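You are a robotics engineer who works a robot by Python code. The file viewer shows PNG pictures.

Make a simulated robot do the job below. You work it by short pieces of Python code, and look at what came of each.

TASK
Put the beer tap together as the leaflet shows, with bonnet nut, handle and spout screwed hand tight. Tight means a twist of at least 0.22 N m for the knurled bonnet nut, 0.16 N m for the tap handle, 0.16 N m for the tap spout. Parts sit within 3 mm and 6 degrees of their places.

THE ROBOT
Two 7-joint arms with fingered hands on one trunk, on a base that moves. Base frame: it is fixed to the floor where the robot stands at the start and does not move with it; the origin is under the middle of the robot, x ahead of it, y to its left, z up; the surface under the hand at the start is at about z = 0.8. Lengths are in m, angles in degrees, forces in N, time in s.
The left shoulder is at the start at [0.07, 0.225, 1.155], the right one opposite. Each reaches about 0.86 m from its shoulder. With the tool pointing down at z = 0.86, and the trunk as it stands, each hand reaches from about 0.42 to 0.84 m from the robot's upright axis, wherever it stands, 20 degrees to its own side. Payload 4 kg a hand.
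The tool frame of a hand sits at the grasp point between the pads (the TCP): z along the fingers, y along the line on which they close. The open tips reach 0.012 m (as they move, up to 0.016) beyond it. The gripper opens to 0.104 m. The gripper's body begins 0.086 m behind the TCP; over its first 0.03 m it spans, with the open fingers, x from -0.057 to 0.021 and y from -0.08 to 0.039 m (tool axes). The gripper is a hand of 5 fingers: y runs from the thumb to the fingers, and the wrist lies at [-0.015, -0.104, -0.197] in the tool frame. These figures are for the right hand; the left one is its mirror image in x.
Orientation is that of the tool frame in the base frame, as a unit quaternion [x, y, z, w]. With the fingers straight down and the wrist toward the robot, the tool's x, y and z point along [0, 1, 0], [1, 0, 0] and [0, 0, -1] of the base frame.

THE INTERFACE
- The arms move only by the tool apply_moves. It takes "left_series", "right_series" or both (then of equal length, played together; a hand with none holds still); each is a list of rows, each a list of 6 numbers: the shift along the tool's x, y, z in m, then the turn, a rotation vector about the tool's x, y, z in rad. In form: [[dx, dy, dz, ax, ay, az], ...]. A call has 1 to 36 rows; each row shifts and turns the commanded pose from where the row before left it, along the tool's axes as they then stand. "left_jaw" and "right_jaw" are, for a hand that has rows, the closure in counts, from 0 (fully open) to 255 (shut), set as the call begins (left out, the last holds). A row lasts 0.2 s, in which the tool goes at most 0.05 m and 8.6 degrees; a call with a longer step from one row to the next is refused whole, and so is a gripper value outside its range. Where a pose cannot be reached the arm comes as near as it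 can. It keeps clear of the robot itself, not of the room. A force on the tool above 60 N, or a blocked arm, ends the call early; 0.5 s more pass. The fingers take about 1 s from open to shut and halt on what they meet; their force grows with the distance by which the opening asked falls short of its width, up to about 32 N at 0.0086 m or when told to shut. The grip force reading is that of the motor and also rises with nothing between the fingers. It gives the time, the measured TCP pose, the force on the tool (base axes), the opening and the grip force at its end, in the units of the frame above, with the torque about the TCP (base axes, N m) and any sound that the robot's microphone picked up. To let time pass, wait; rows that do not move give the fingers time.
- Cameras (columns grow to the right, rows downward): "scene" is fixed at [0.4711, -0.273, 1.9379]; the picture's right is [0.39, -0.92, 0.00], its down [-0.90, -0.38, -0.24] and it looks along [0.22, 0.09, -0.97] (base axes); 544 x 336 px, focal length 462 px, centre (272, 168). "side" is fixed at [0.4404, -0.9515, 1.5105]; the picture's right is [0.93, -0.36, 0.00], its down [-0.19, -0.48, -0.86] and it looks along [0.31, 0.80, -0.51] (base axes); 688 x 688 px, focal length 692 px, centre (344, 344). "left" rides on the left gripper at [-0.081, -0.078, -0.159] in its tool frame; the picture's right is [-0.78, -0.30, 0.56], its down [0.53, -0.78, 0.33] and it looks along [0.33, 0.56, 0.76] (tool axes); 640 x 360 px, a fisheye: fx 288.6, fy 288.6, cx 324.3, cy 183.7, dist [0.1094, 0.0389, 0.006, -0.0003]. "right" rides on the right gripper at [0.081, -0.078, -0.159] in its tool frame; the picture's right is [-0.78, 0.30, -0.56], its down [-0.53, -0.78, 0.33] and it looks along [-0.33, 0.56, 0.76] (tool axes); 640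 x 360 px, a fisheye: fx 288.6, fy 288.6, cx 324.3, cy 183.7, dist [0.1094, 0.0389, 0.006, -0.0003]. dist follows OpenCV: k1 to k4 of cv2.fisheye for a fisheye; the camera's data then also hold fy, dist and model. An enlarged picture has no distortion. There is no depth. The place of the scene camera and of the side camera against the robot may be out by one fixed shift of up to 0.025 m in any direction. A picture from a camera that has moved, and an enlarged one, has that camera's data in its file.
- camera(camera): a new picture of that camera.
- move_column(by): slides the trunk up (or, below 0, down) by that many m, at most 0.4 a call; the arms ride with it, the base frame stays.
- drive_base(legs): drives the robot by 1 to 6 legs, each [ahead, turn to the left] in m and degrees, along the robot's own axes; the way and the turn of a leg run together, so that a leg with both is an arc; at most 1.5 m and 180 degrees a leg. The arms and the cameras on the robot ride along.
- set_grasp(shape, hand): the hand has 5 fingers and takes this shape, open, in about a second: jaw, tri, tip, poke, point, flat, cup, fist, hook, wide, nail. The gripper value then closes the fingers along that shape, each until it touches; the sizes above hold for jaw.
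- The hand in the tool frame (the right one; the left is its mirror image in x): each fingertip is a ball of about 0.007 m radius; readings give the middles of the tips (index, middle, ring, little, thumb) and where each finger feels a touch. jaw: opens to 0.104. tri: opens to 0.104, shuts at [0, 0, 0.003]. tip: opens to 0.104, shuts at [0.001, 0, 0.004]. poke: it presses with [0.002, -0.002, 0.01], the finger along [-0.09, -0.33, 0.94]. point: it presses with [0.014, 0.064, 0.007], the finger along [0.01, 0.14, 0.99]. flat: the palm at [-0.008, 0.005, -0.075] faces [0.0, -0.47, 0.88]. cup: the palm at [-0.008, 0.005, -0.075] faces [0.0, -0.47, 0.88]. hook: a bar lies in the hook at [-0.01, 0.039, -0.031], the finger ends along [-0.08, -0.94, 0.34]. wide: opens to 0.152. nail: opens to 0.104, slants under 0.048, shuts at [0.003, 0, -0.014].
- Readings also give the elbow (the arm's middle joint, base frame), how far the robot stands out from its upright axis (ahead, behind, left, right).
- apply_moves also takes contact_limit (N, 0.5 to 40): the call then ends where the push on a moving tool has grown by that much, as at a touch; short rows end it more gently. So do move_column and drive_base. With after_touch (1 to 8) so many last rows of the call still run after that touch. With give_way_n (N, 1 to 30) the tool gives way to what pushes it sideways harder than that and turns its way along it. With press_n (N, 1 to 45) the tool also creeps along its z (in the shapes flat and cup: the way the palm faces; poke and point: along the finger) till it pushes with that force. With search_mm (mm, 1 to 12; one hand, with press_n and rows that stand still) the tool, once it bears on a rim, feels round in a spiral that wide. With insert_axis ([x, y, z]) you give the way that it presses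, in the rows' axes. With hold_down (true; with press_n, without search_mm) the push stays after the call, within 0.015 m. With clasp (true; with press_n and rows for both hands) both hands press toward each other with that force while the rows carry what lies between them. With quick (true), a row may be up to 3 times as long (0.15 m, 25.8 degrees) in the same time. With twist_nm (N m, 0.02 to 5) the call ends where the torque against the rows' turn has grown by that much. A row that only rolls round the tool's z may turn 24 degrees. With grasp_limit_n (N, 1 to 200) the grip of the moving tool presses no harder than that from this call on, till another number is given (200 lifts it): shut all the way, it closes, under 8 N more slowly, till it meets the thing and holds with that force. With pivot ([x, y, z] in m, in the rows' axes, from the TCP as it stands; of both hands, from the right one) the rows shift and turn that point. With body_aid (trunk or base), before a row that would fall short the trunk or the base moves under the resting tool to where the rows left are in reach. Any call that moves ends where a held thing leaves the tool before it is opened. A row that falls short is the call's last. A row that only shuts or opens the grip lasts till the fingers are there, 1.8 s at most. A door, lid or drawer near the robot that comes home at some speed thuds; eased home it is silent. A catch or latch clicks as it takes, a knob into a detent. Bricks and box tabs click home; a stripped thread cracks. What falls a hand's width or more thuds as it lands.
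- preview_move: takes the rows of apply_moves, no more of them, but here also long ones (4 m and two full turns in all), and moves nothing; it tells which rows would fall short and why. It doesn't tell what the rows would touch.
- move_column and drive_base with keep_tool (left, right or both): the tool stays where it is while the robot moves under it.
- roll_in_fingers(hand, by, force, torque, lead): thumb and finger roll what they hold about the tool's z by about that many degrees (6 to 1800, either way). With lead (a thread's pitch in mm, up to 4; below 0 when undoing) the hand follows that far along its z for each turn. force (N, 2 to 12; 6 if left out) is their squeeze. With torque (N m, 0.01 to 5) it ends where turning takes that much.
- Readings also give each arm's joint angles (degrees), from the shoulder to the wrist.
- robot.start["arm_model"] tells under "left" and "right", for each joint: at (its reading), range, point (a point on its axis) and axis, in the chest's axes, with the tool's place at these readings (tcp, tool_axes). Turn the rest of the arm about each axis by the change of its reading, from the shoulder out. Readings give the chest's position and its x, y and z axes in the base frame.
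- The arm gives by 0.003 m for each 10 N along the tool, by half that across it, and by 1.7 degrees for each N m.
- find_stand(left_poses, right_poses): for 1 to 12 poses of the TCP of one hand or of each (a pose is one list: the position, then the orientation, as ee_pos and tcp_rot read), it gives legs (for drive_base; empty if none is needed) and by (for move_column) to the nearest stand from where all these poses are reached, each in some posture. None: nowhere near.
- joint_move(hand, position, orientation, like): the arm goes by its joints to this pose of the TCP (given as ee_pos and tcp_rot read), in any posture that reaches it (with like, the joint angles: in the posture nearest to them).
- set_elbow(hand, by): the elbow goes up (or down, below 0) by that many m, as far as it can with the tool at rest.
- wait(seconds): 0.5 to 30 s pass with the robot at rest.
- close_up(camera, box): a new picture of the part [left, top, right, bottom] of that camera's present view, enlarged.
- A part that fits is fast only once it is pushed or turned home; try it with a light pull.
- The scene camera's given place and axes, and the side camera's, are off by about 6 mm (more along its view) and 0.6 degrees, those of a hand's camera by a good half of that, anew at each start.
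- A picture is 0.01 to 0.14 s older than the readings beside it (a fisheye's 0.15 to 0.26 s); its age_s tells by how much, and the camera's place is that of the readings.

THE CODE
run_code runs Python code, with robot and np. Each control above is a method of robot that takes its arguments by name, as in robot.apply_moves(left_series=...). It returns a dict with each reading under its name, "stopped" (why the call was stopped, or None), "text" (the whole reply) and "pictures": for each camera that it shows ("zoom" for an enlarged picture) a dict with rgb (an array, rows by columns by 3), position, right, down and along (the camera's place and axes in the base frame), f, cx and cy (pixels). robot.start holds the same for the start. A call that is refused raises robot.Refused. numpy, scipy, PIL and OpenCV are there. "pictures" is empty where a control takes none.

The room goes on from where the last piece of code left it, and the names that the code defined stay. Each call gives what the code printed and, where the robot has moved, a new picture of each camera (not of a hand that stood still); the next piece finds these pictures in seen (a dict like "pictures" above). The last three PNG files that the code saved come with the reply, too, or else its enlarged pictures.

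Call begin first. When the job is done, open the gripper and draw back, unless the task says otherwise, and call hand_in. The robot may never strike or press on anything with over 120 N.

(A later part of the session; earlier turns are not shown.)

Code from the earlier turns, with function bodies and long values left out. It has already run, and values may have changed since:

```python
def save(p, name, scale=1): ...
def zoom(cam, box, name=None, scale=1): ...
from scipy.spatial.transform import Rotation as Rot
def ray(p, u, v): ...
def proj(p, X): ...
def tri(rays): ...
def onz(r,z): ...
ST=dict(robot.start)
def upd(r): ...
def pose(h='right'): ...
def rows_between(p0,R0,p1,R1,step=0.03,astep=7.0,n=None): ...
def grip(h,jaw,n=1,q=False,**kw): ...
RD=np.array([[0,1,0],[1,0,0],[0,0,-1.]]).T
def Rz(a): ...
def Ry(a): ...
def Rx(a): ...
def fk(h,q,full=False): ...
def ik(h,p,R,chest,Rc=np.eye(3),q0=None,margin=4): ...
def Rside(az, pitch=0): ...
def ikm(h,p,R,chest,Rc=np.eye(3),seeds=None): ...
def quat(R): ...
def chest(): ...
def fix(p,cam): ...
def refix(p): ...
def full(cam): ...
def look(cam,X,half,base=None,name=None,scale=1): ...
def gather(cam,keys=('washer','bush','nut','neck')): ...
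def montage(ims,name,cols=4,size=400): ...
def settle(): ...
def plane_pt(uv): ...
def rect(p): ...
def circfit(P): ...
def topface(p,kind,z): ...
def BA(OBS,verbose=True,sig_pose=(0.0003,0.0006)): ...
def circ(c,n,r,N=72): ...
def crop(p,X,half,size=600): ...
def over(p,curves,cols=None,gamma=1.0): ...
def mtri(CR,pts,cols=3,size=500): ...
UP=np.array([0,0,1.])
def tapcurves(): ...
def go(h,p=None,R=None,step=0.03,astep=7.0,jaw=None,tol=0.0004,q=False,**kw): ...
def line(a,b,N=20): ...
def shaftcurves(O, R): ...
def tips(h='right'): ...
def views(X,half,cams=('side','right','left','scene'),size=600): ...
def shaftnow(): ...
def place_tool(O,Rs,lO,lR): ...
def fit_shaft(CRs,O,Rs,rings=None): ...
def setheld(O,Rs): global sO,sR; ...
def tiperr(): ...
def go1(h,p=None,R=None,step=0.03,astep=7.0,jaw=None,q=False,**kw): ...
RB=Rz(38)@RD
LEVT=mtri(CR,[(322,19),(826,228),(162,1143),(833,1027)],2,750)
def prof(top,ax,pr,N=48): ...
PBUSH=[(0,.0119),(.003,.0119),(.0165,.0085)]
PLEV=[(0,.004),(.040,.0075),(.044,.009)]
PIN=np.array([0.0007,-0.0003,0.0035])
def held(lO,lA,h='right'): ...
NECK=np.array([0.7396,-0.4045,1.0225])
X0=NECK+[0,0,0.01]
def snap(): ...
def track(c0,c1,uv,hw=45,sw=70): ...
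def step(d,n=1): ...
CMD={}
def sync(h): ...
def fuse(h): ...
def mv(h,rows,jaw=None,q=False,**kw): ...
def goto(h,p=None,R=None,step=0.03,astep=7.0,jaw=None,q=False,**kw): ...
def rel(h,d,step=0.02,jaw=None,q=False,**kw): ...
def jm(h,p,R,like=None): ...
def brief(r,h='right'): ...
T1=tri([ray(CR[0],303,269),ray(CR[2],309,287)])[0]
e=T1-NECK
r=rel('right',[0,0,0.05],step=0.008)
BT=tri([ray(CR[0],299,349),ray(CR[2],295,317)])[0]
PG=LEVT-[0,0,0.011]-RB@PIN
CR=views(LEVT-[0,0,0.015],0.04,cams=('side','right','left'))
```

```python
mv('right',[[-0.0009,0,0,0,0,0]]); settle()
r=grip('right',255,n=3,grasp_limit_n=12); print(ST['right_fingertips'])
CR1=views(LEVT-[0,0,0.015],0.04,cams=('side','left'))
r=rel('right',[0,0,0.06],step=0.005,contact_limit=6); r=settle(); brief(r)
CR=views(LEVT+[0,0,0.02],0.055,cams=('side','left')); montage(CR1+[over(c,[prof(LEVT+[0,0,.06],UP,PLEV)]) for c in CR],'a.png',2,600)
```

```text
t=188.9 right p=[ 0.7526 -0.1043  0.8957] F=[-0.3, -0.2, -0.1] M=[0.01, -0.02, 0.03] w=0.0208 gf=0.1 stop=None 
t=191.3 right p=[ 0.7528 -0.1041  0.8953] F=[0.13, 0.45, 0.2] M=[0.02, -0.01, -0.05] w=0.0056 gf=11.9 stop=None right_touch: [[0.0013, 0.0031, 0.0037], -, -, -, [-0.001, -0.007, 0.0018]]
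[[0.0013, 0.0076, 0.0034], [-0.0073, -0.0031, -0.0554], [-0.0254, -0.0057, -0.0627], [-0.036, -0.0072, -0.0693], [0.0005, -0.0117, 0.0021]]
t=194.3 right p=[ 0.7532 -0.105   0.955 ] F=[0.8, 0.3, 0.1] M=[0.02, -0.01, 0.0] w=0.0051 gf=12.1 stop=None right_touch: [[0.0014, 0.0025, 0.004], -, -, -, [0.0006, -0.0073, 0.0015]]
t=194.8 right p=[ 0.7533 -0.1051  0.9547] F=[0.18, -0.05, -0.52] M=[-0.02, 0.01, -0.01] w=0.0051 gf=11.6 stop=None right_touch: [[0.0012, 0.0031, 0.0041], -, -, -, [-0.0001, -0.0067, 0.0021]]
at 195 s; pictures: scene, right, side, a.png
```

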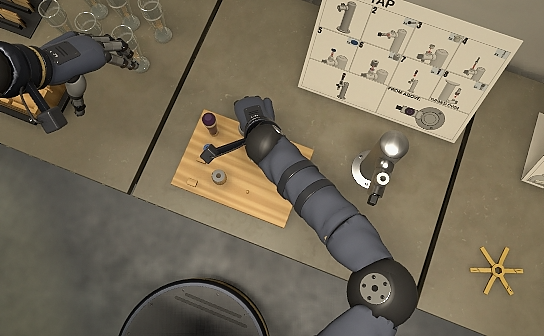

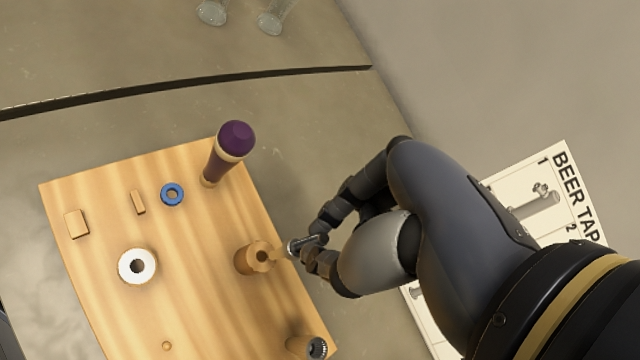

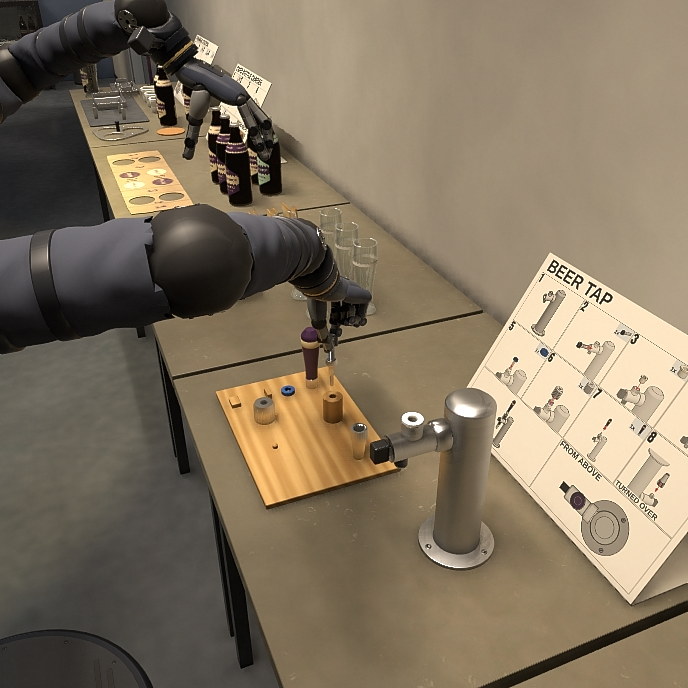

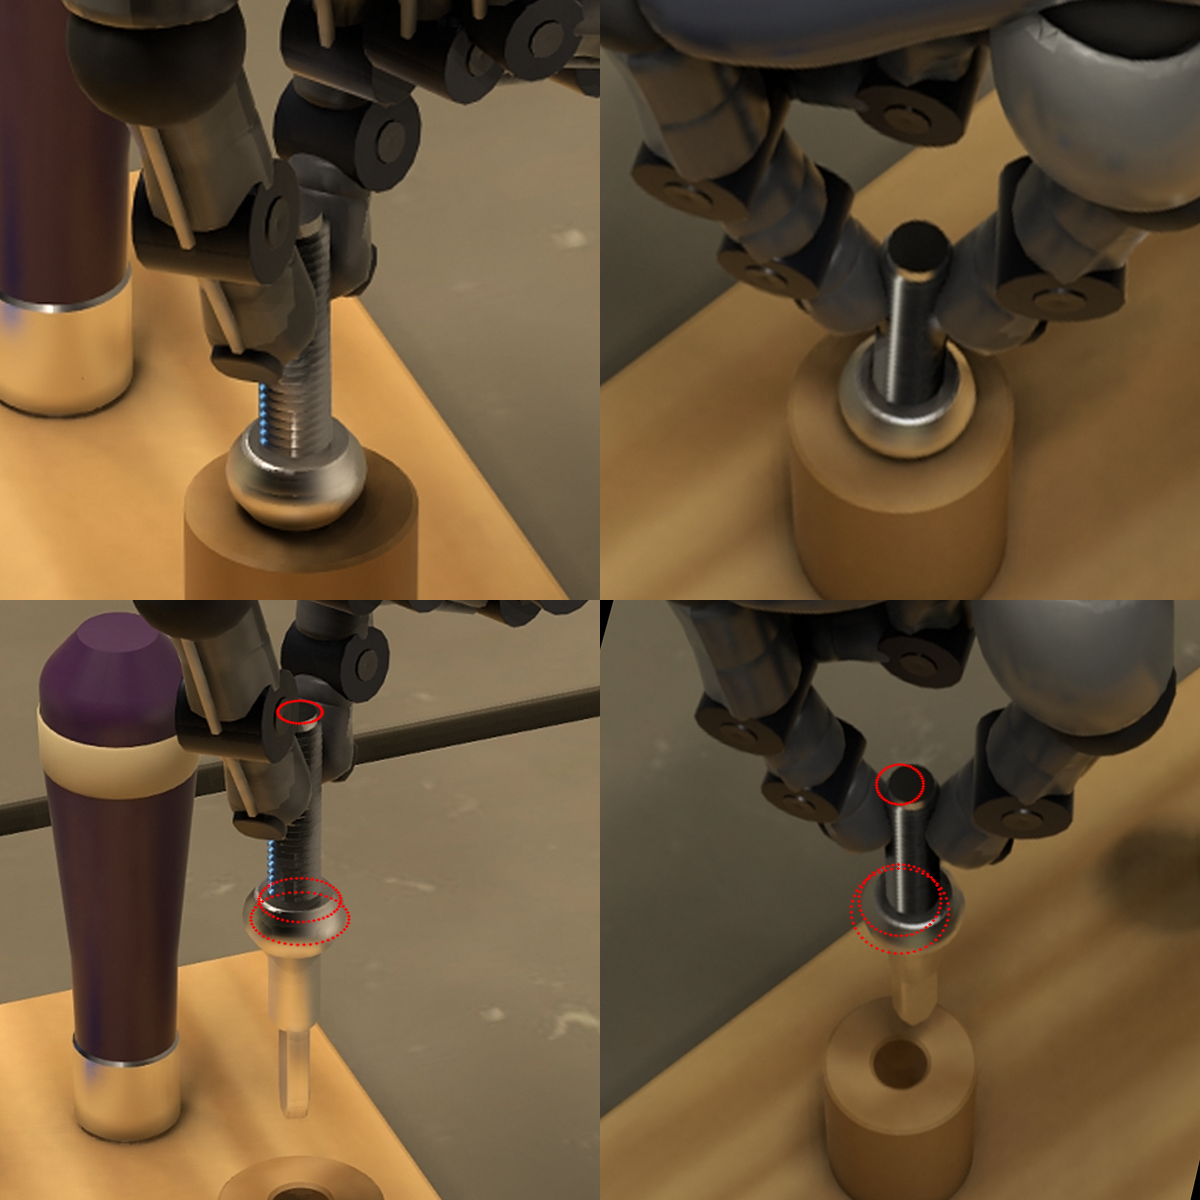

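```python
X=np.array([0.7525,-0.107,0.889])
CR=views(X,0.018,cams=('side','left','right'),size=500)
for c in CR: print(np.degrees(np.arctan2(c['along'][1],c['along'][0])),np.degrees(np.arcsin(c['along'][2])))
def enh(c):
    a=np.asarray(c['rgb']).astype(float); lo,hi=np.percentile(a,[1,99.5],axis=(0,1)); return np.clip((a-lo)/(hi-lo)*255,0,255).astype(np.uint8)
montage(CR+[enh(c) for c in CR],'a.png',3,500)
p=zoom('scene',[455,52,515,90],'b.png',2)
```

```text
70.10014807465647 -33.97798803117378
-39.84320646890669 -62.14669140785973
-9.534423322554497 -63.647189874212984
at 195 s; pictures: a.png, b.png
```

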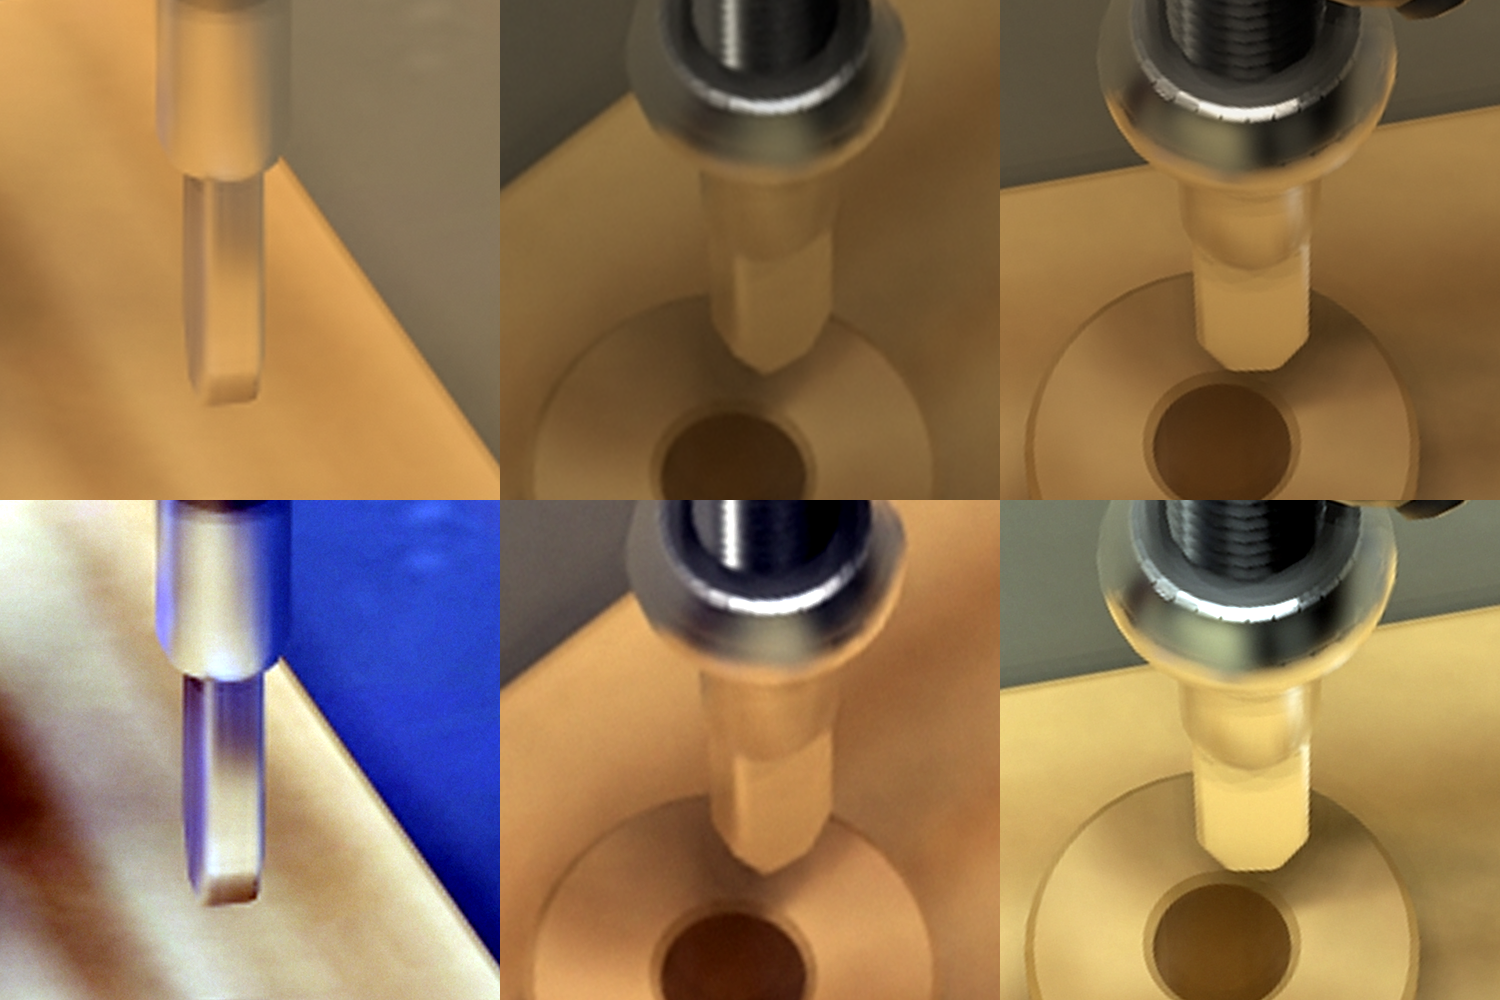

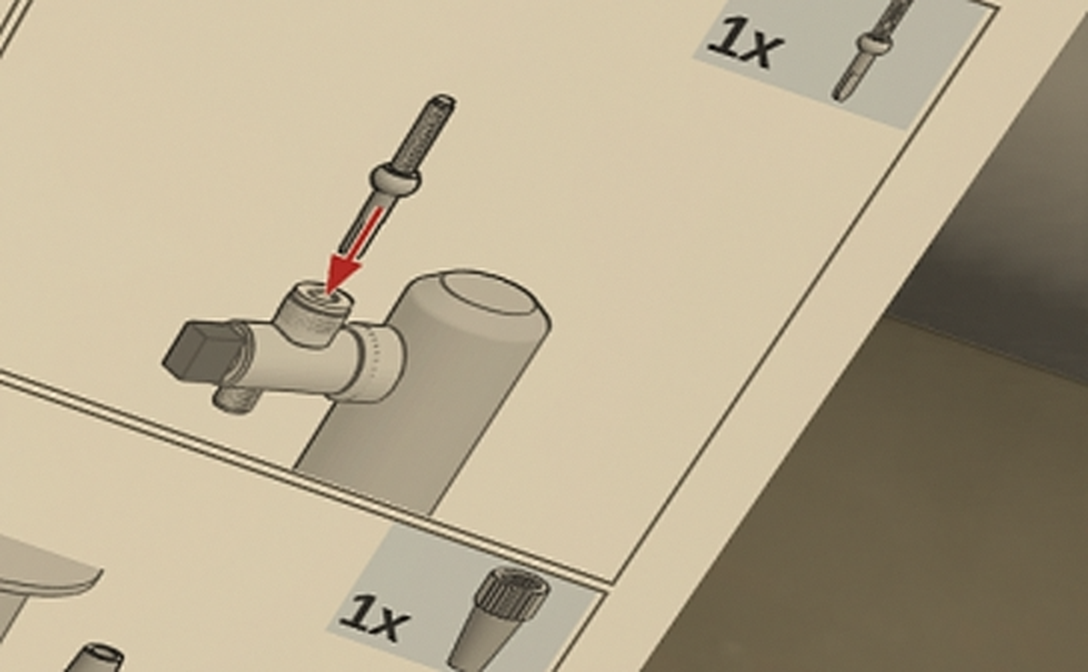

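```python
RLV=Rz(38-80.7)@RD
rel('right',[-0.03,-0.05,0.17],step=0.025,q=True)
c=CMD['right']; pv=BT+[0,0,0.083+0.02]-RLV@np.array([0.0007,-0.002,0])
print(robot.preview_move(right_series=rows_between(c[0],c[1],pv,RLV,0.02,5))['text'])
go1('right',pv,RLV,step=0.02,astep=5)
CR=views(BT+[0,0,0.045],0.06,cams=('side','right','scene'),size=700); montage([over(c,[line(BT,BT+[0,0,.11],23)]) for c in CR],'a.png',2,700)
```

```text
every row is in reach
right fingertips at the last pose, as now bent (base frame): [[0.747, -0.411, 1.124], [0.734, -0.411, 1.187], [0.721, -0.422, 1.193], [0.711, -0.43, 1.198], [0.732, -0.398, 1.126]]
right p [ 0.7419 -0.4072  1.1284] err [ 1.5 -0.5 -0.3] F [0.14, -0.6, -0.73] q [126.3, 40.8, -122.9, 93.4, 78.7, -81.4, 92.0] None []
at 201 s; pictures: scene, right, side, a.png
```

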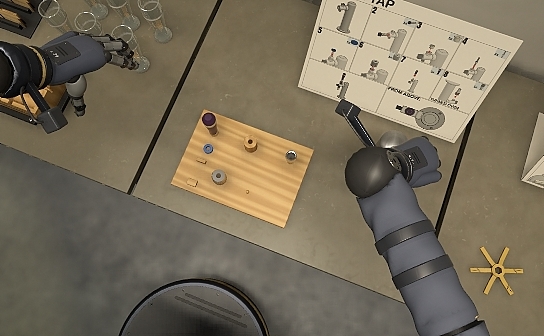

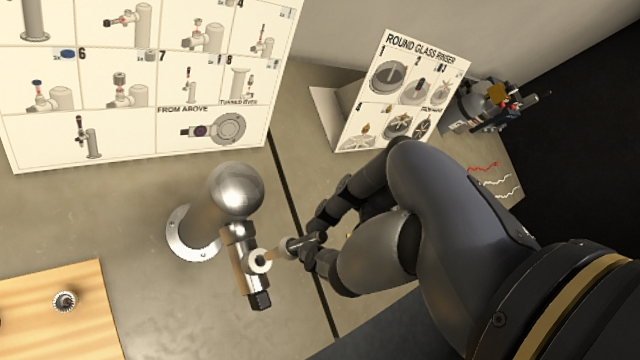

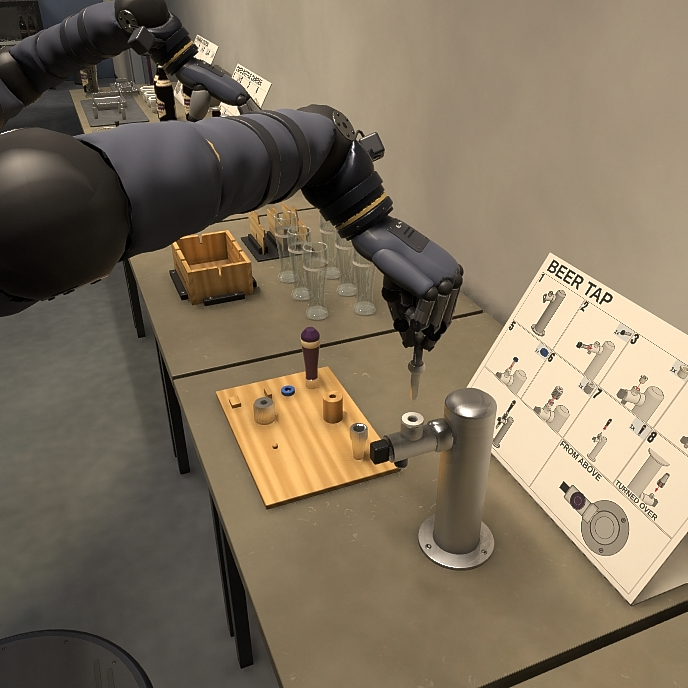

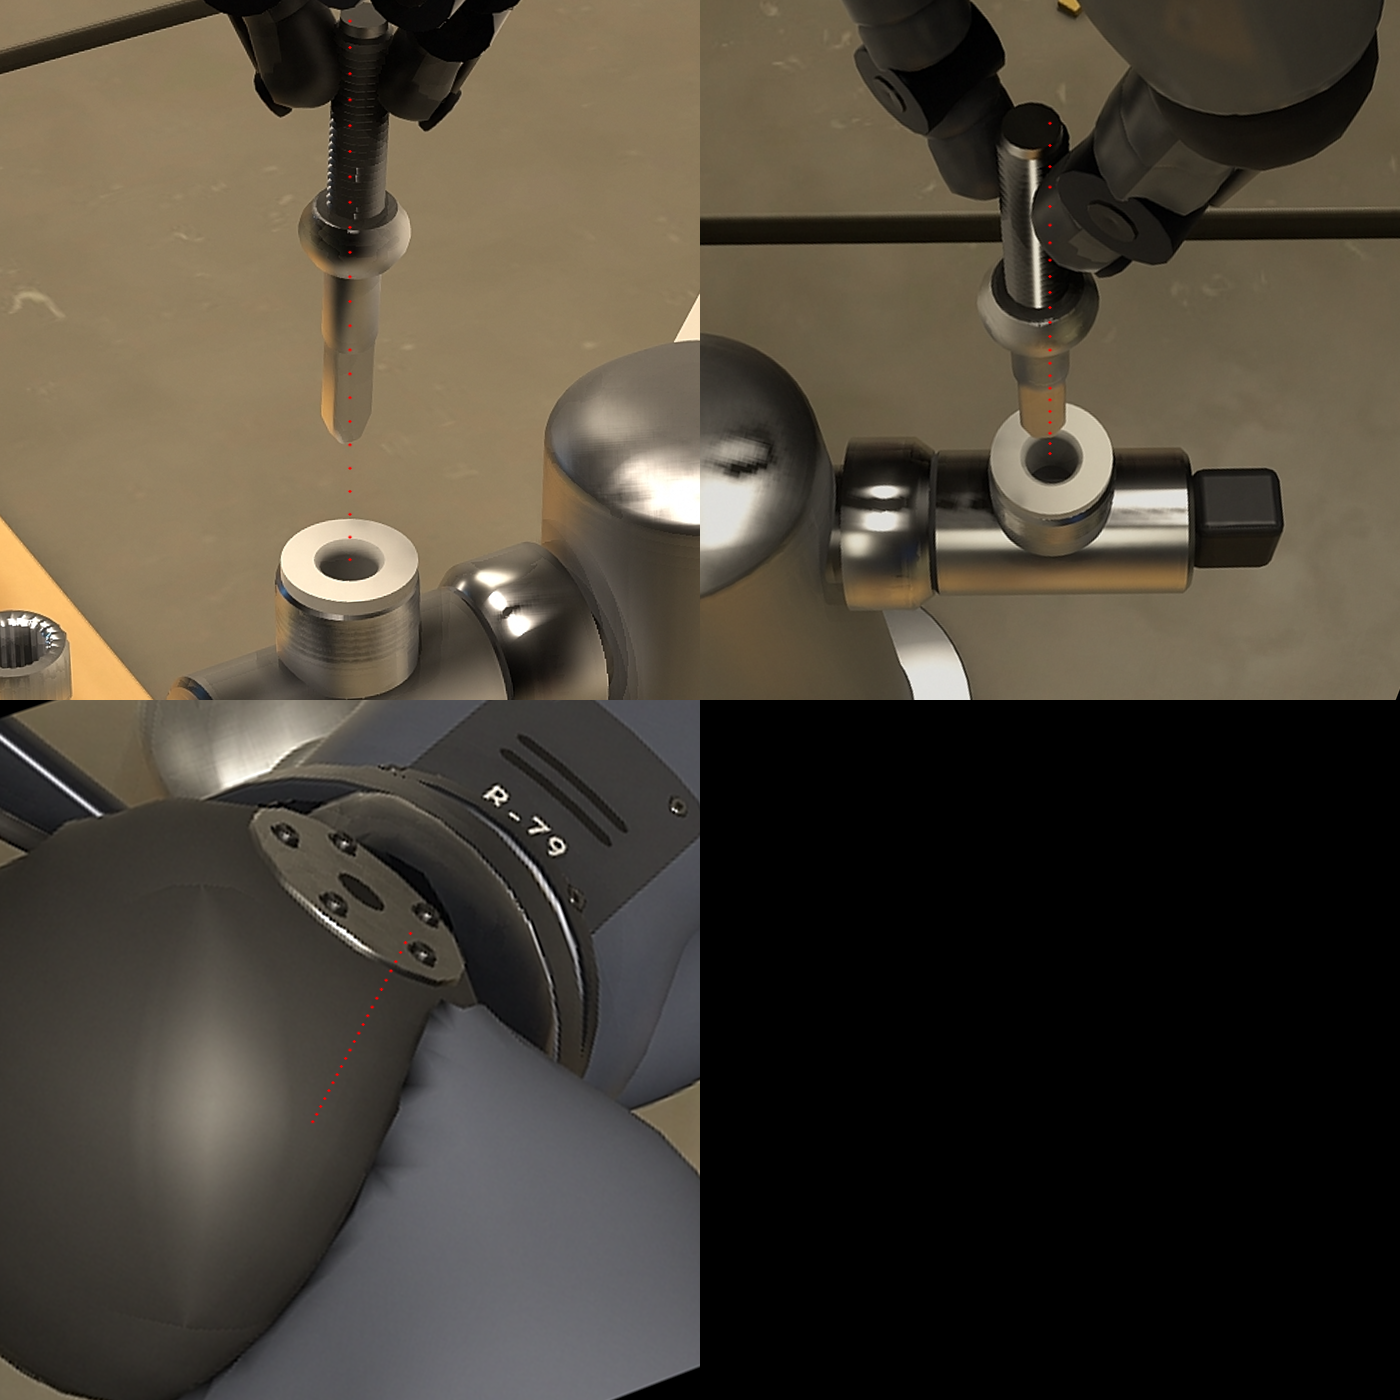

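```python
for pts in [[(361,16),(1032,125)],[(355,233),(1039,316)],[(346,440),(1043,432)]]: print((mtri(CR,pts,2,700)-BT)*1000)
sync('left'); c=CMD['left']; pl=np.array([0.58,-0.17,1.02]); Rl=Ry(-15)@Rz(-25)@RD
print(robot.preview_move(left_series=rows_between(c[0],c[1],pl,Rl,0.03,5))['text'])
go1('left',(0.60,-0.05,1.10),Rl); go1('left',pl,Rl,step=0.02,contact_limit=5)
CR=views(BT+[0,0,0.05],0.065,cams=('side','right','left'),size=700); montage([over(c,[line(BT,BT+[0,0,.11],23)]) for c in CR],'a.png',2,700)
```

```text
[ 0.7417 -0.4044  1.1358] [0.05 0.05]
[  2.3139   0.4227 110.1167]
[ 0.7418 -0.4006  1.0912] [0.76 0.76]
[ 2.38    4.2349 65.5102]
[ 0.7409 -0.3998  1.0479] [0.34 0.34]
[ 1.5398  5.0872 22.2461]
every row is in reach
left fingertips at the last pose, as now bent (base frame): [[0.63, -0.2, 1.03], [0.638, -0.185, 1.031], [0.645, -0.17, 1.037], [0.644, -0.155, 1.056], [0.53, -0.145, 1.004]]
left p [ 0.6001 -0.051   1.0996] err [ 0.1 -1.  -0.4] F [-0.35, -0.32, 0.3] q [101.6, 43.1, -90.9, 132.7, -128.3, 73.6, -111.0] None []
left p [ 0.5817 -0.1705  1.0197] err [ 1.7 -0.5 -0.3] F [-0.23, -0.14, -0.06] q [93.2, 17.9, -98.0, 124.9, -143.1, 82.8, -94.2] None []
at 210 s; pictures: scene, left, side, a.png
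```

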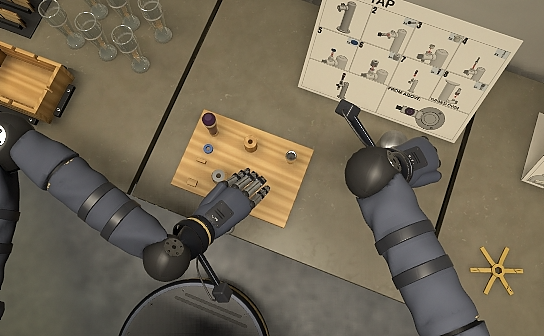

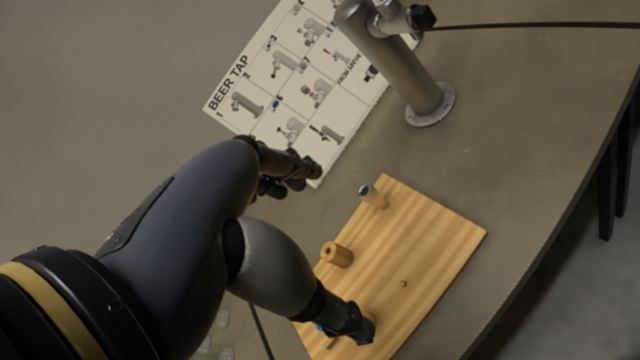

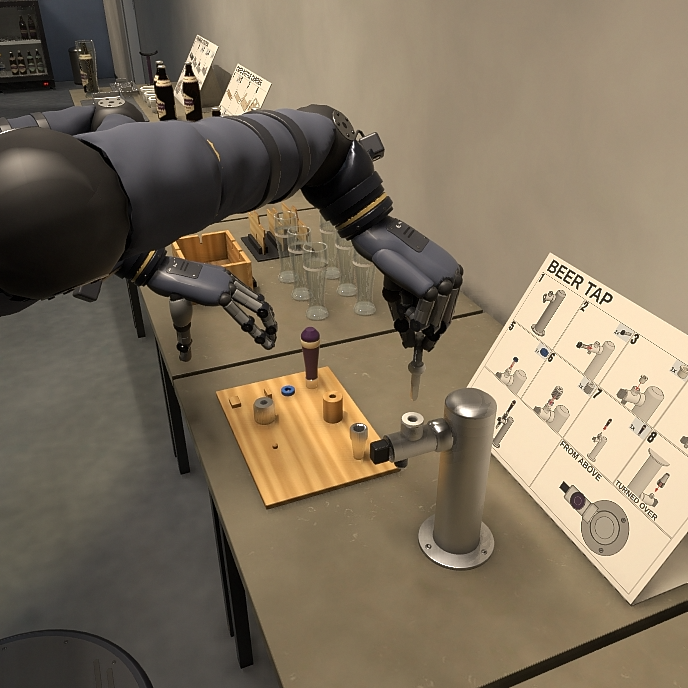

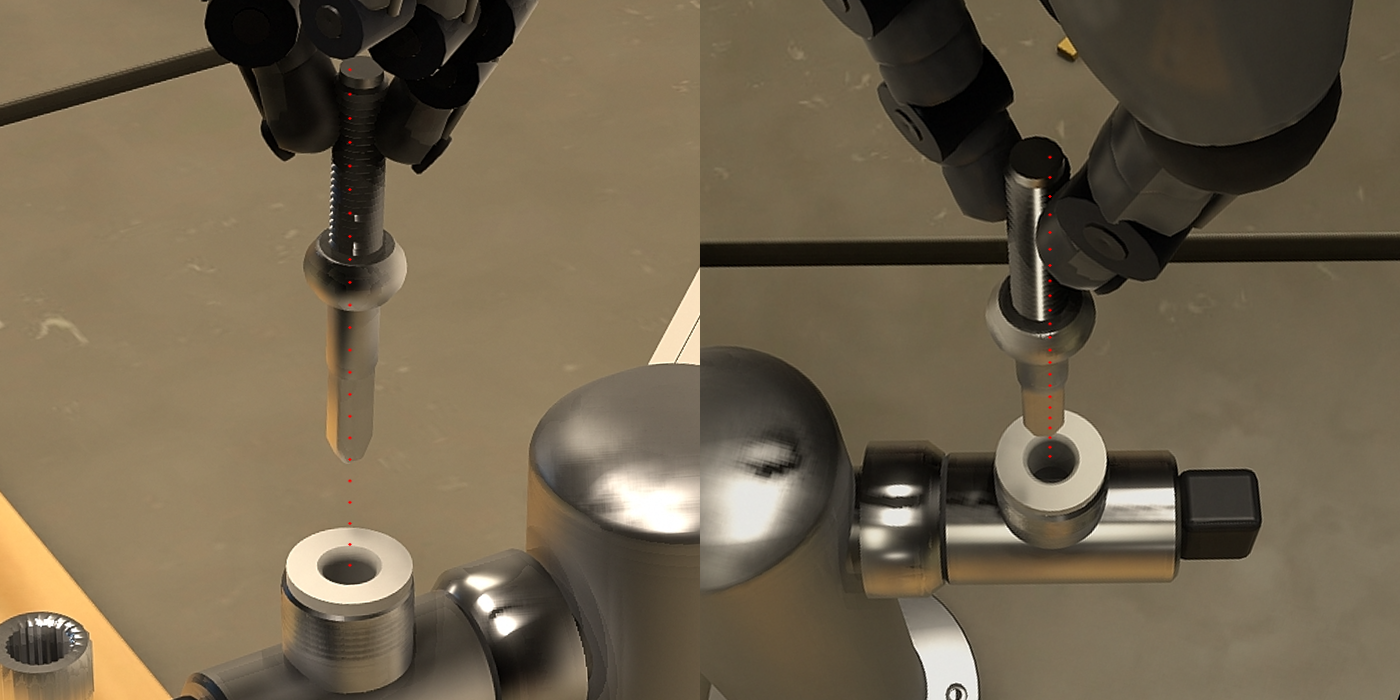

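```python
def aim_pose(h,X,uv,campos=None):
    b=full(h); p,R=pose(h); o,d=ray(b,*uv); lo=R.T@(o-p)
    cp=o if campos is None else np.array(campos)
    t=np.array(X)-cp; t/=np.linalg.norm(t); ax=np.cross(d,t); dR=Rot.from_rotvec(ax/np.linalg.norm(ax)*np.arccos(d@t)).as_matrix()
    R2=dR@R; return cp-R2@lo,R2
print(full('left')['position'])
pl,Rl=aim_pose('left',BT+[0,0,0.05],(450,75),campos=(0.43,-0.22,1.17)); print(pl,Rl)
c=CMD['left']; print(robot.preview_move(left_series=rows_between(c[0],c[1],pl,Rl,0.03,5))['text'])
```

```text
[ 0.4412 -0.2117  1.1469]
[ 0.6044 -0.19    1.0906] [[ 0.3257  0.7526  0.5723]
 [ 0.9436 -0.297  -0.1465]
 [ 0.0597  0.5877 -0.8069]]
every row is in reach
left fingertips at the last pose, as now bent (base frame): [[0.648, -0.213, 1.122], [0.655, -0.197, 1.123], [0.659, -0.181, 1.128], [0.651, -0.163, 1.142], [0.561, -0.172, 1.055]]
at 210 s; pictures: scene, side
```

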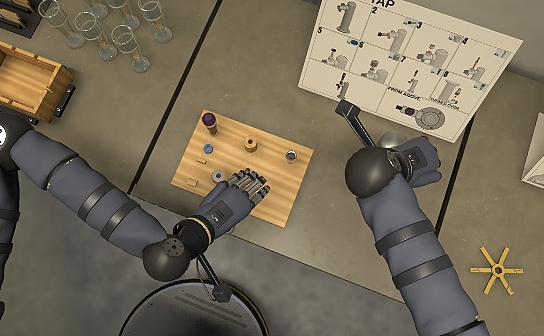

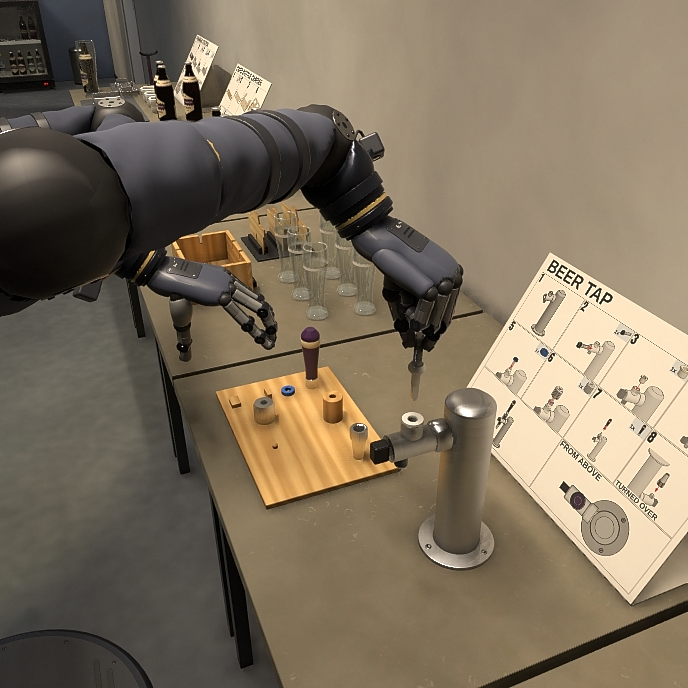

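```python
pl,Rl=aim_pose('left',BT+[0,0,0.05],(450,75),campos=(0.43,-0.215,1.14))
go1('left',pl,Rl,step=0.02,astep=5,contact_limit=5)
CR=views(BT+[0,0,0.05],0.065,cams=('side','right','left'),size=700); montage([over(c,[line(BT,BT+[0,0,.11],23)]) for c in CR],'a.png',2,700)
```

```text
left p [ 0.6109 -0.1899  1.0707] err [ 1.3  0.5 -0.1] F [0.18, 0.68, 0.03] q [116.3, 5.2, -124.0, 128.1, -164.1, 84.3, -52.5] None []
at 214 s; pictures: scene, left, side, a.png
```

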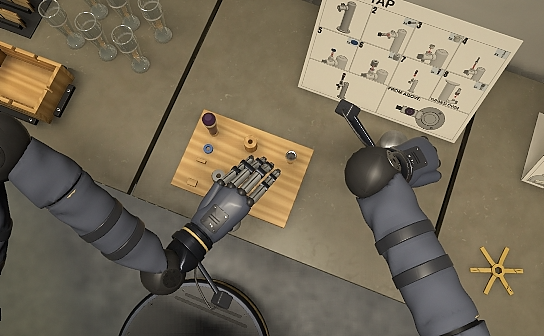

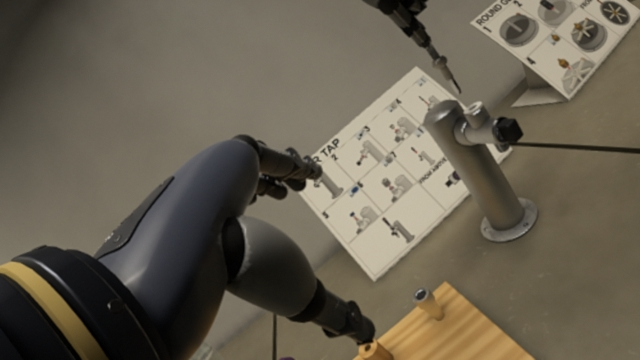

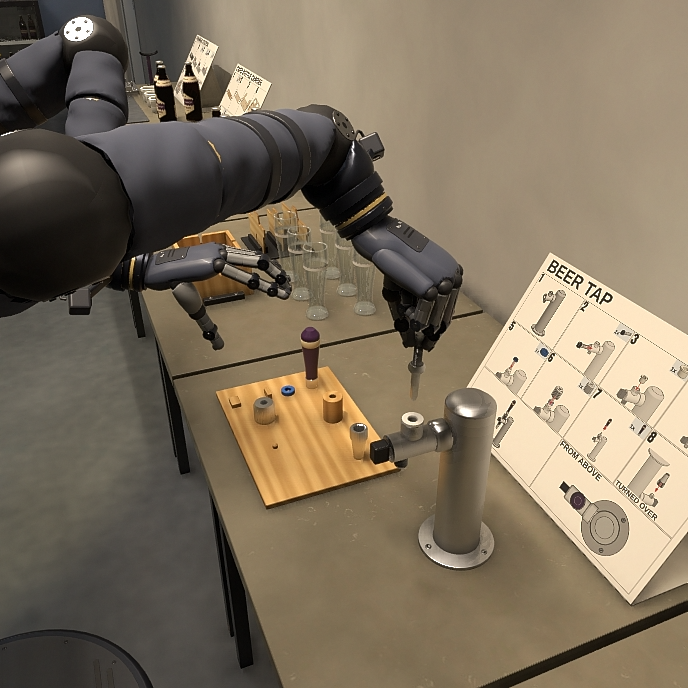

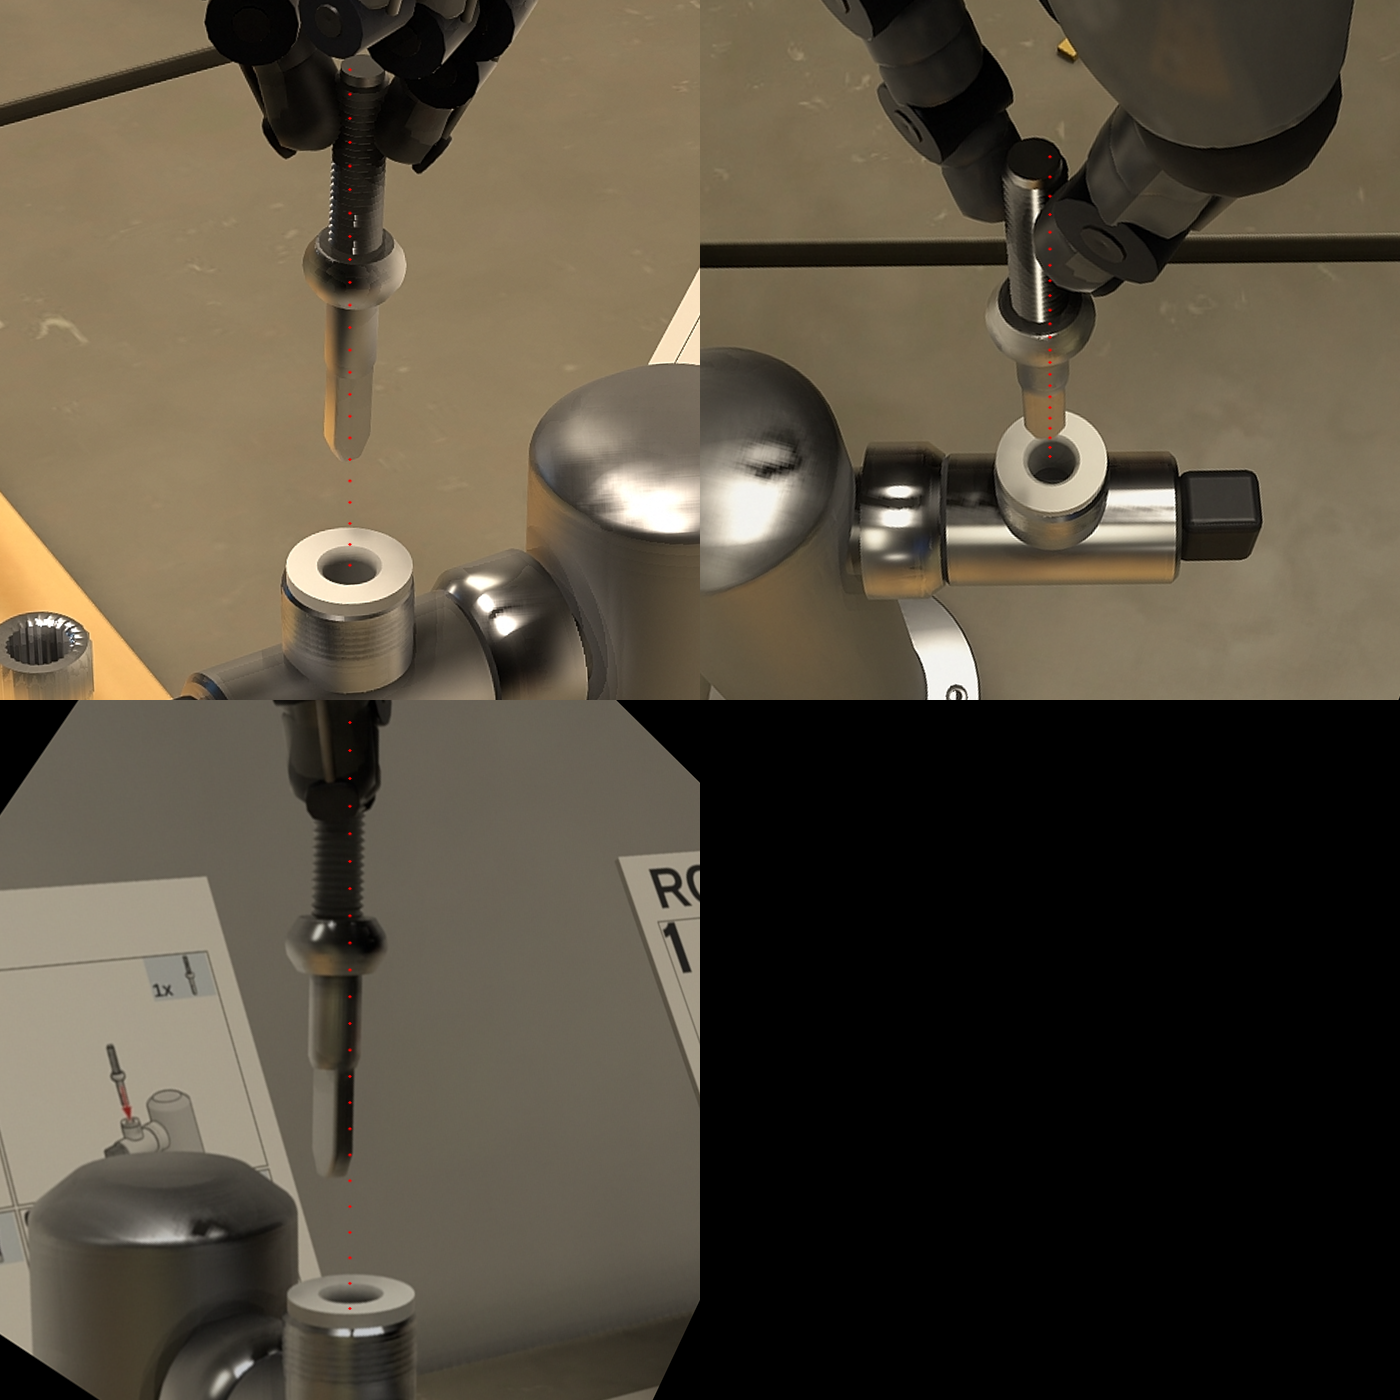

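```python
def align(h,P,A,Pt,At=UP,**kw):
    """move so that held point P with axis A comes to Pt with axis At (relative to the commanded pose)"""
    A=np.array(A,float)/np.linalg.norm(A); ax=np.cross(A,At); s=np.linalg.norm(ax)
    dR=Rot.from_rotvec(ax/s*np.arcsin(s)).as_matrix() if s>1e-9 else np.eye(3)
    c=CMD[h]; return goto(h,np.array(Pt)+dR@(c[0]-np.array(P)),dR@c[1],**kw)
r=align('right',BT+[0.0011,0.0035,0.0225],[0.02,-0.034,1],BT+[0,0,0.006],step=0.004); settle()
CR=views(BT+[0,0,0.04],0.06,cams=('side','left'),size=700); montage([over(c,[line(BT,BT+[0,0,.11],23)]) for c in CR],'a.png',2,700)
```

```text
t=215.7 right p=[ 0.7382 -0.4076  1.1098] F=[-0.4, 0.7, -0.9] M=[-0.02, 0.0, 0.02] w=0.0039 gf=12.3 stop=None right_touch: [[0.0035, 0.0042, 0.0038], -, -, -, [0.0011, -0.0058, 0.0032]]
at 216 s; pictures: scene, right, side, a.png
```

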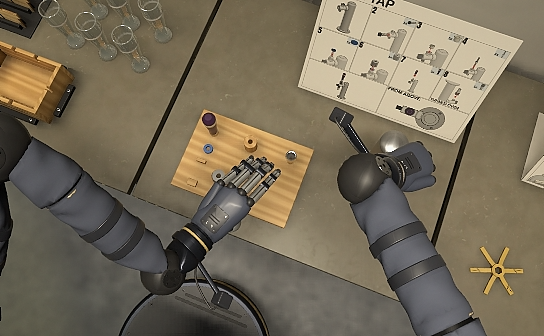

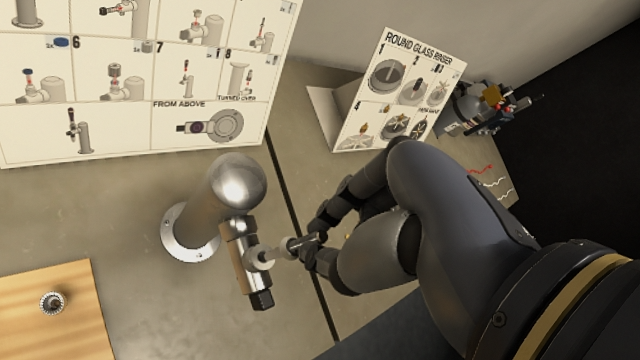

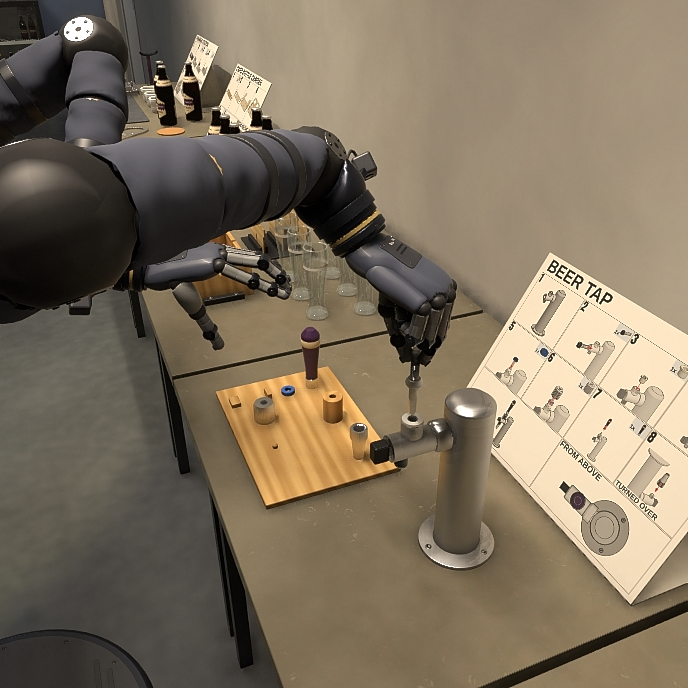

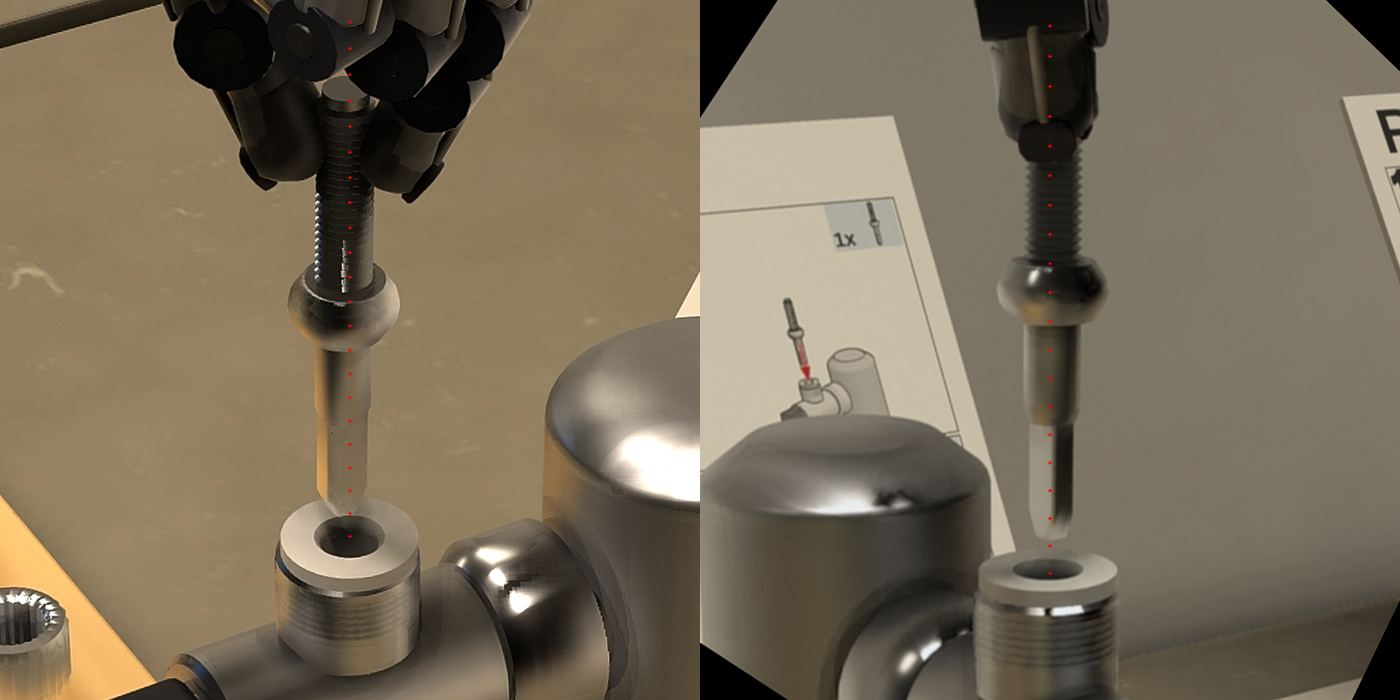

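```python
rel('right',[0.0012,-0.0002,0])
r=rel('right',[0,0,-0.02],step=0.0015,contact_limit=3)
if not r['stopped']: r=rel('right',[0,0,-0.03],step=0.0012,contact_limit=3)
r=settle(); brief(r)
CR=views(BT+[0,0,0.02],0.045,cams=('side','left'),size=700); montage([over(c,[line(BT,BT+[0,0,.11],23)]) for c in CR],'a.png',2,700)
```

```text
t=217.0 right p=[ 0.7409 -0.4072  1.1119] F=[-0.4, -0.4, -0.5] M=[0.0, 0.0, 0.0] w=0.0039 gf=12.0 stop=None right_touch: [[0.0033, 0.0041, 0.0039], -, -, -, [0.0014, -0.0059, 0.0033]]
t=220.3 right p=[ 0.7397 -0.4065  1.0916] F=[0.2, 1.3, -0.5] M=[-0.01, -0.01, -0.01] w=0.0039 gf=12.4 stop=None right_touch: [[0.0024, 0.0043, 0.0037], -, -, -, [0.0011, -0.0059, 0.003]]
t=225.8 right p=[ 0.7401 -0.4066  1.0659] F=[-0.1, 1.0, 0.5] M=[-0.02, 0.0, 0.02] w=0.004 gf=11.7 stop=stopped in row 25 (right hand): the force on the tool changed by as much as was asked; the commanded pose now lies on the row's line, as far along as the tool got right_touch: [[0.0028, 0.0033, 0.0034], -, -, -, [0.001, -0.0061, 0.0035]] | stopped in row 25 (right hand): the force on the tool changed by as much as was asked; the commanded pose now lies on the row's line, as far along as the tool got
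t=226.3 right p=[ 0.7401 -0.4066  1.0659] F=[-0.08, 0.11, 1.17] M=[0.0, 0.0, 0.01] w=0.004 gf=12.4 stop=None right_touch: [[0.0034, 0.0045, 0.0042], -, -, -, [0.0014, -0.0057, 0.0024]]
at 226 s; pictures: scene, right, side, a.png
```

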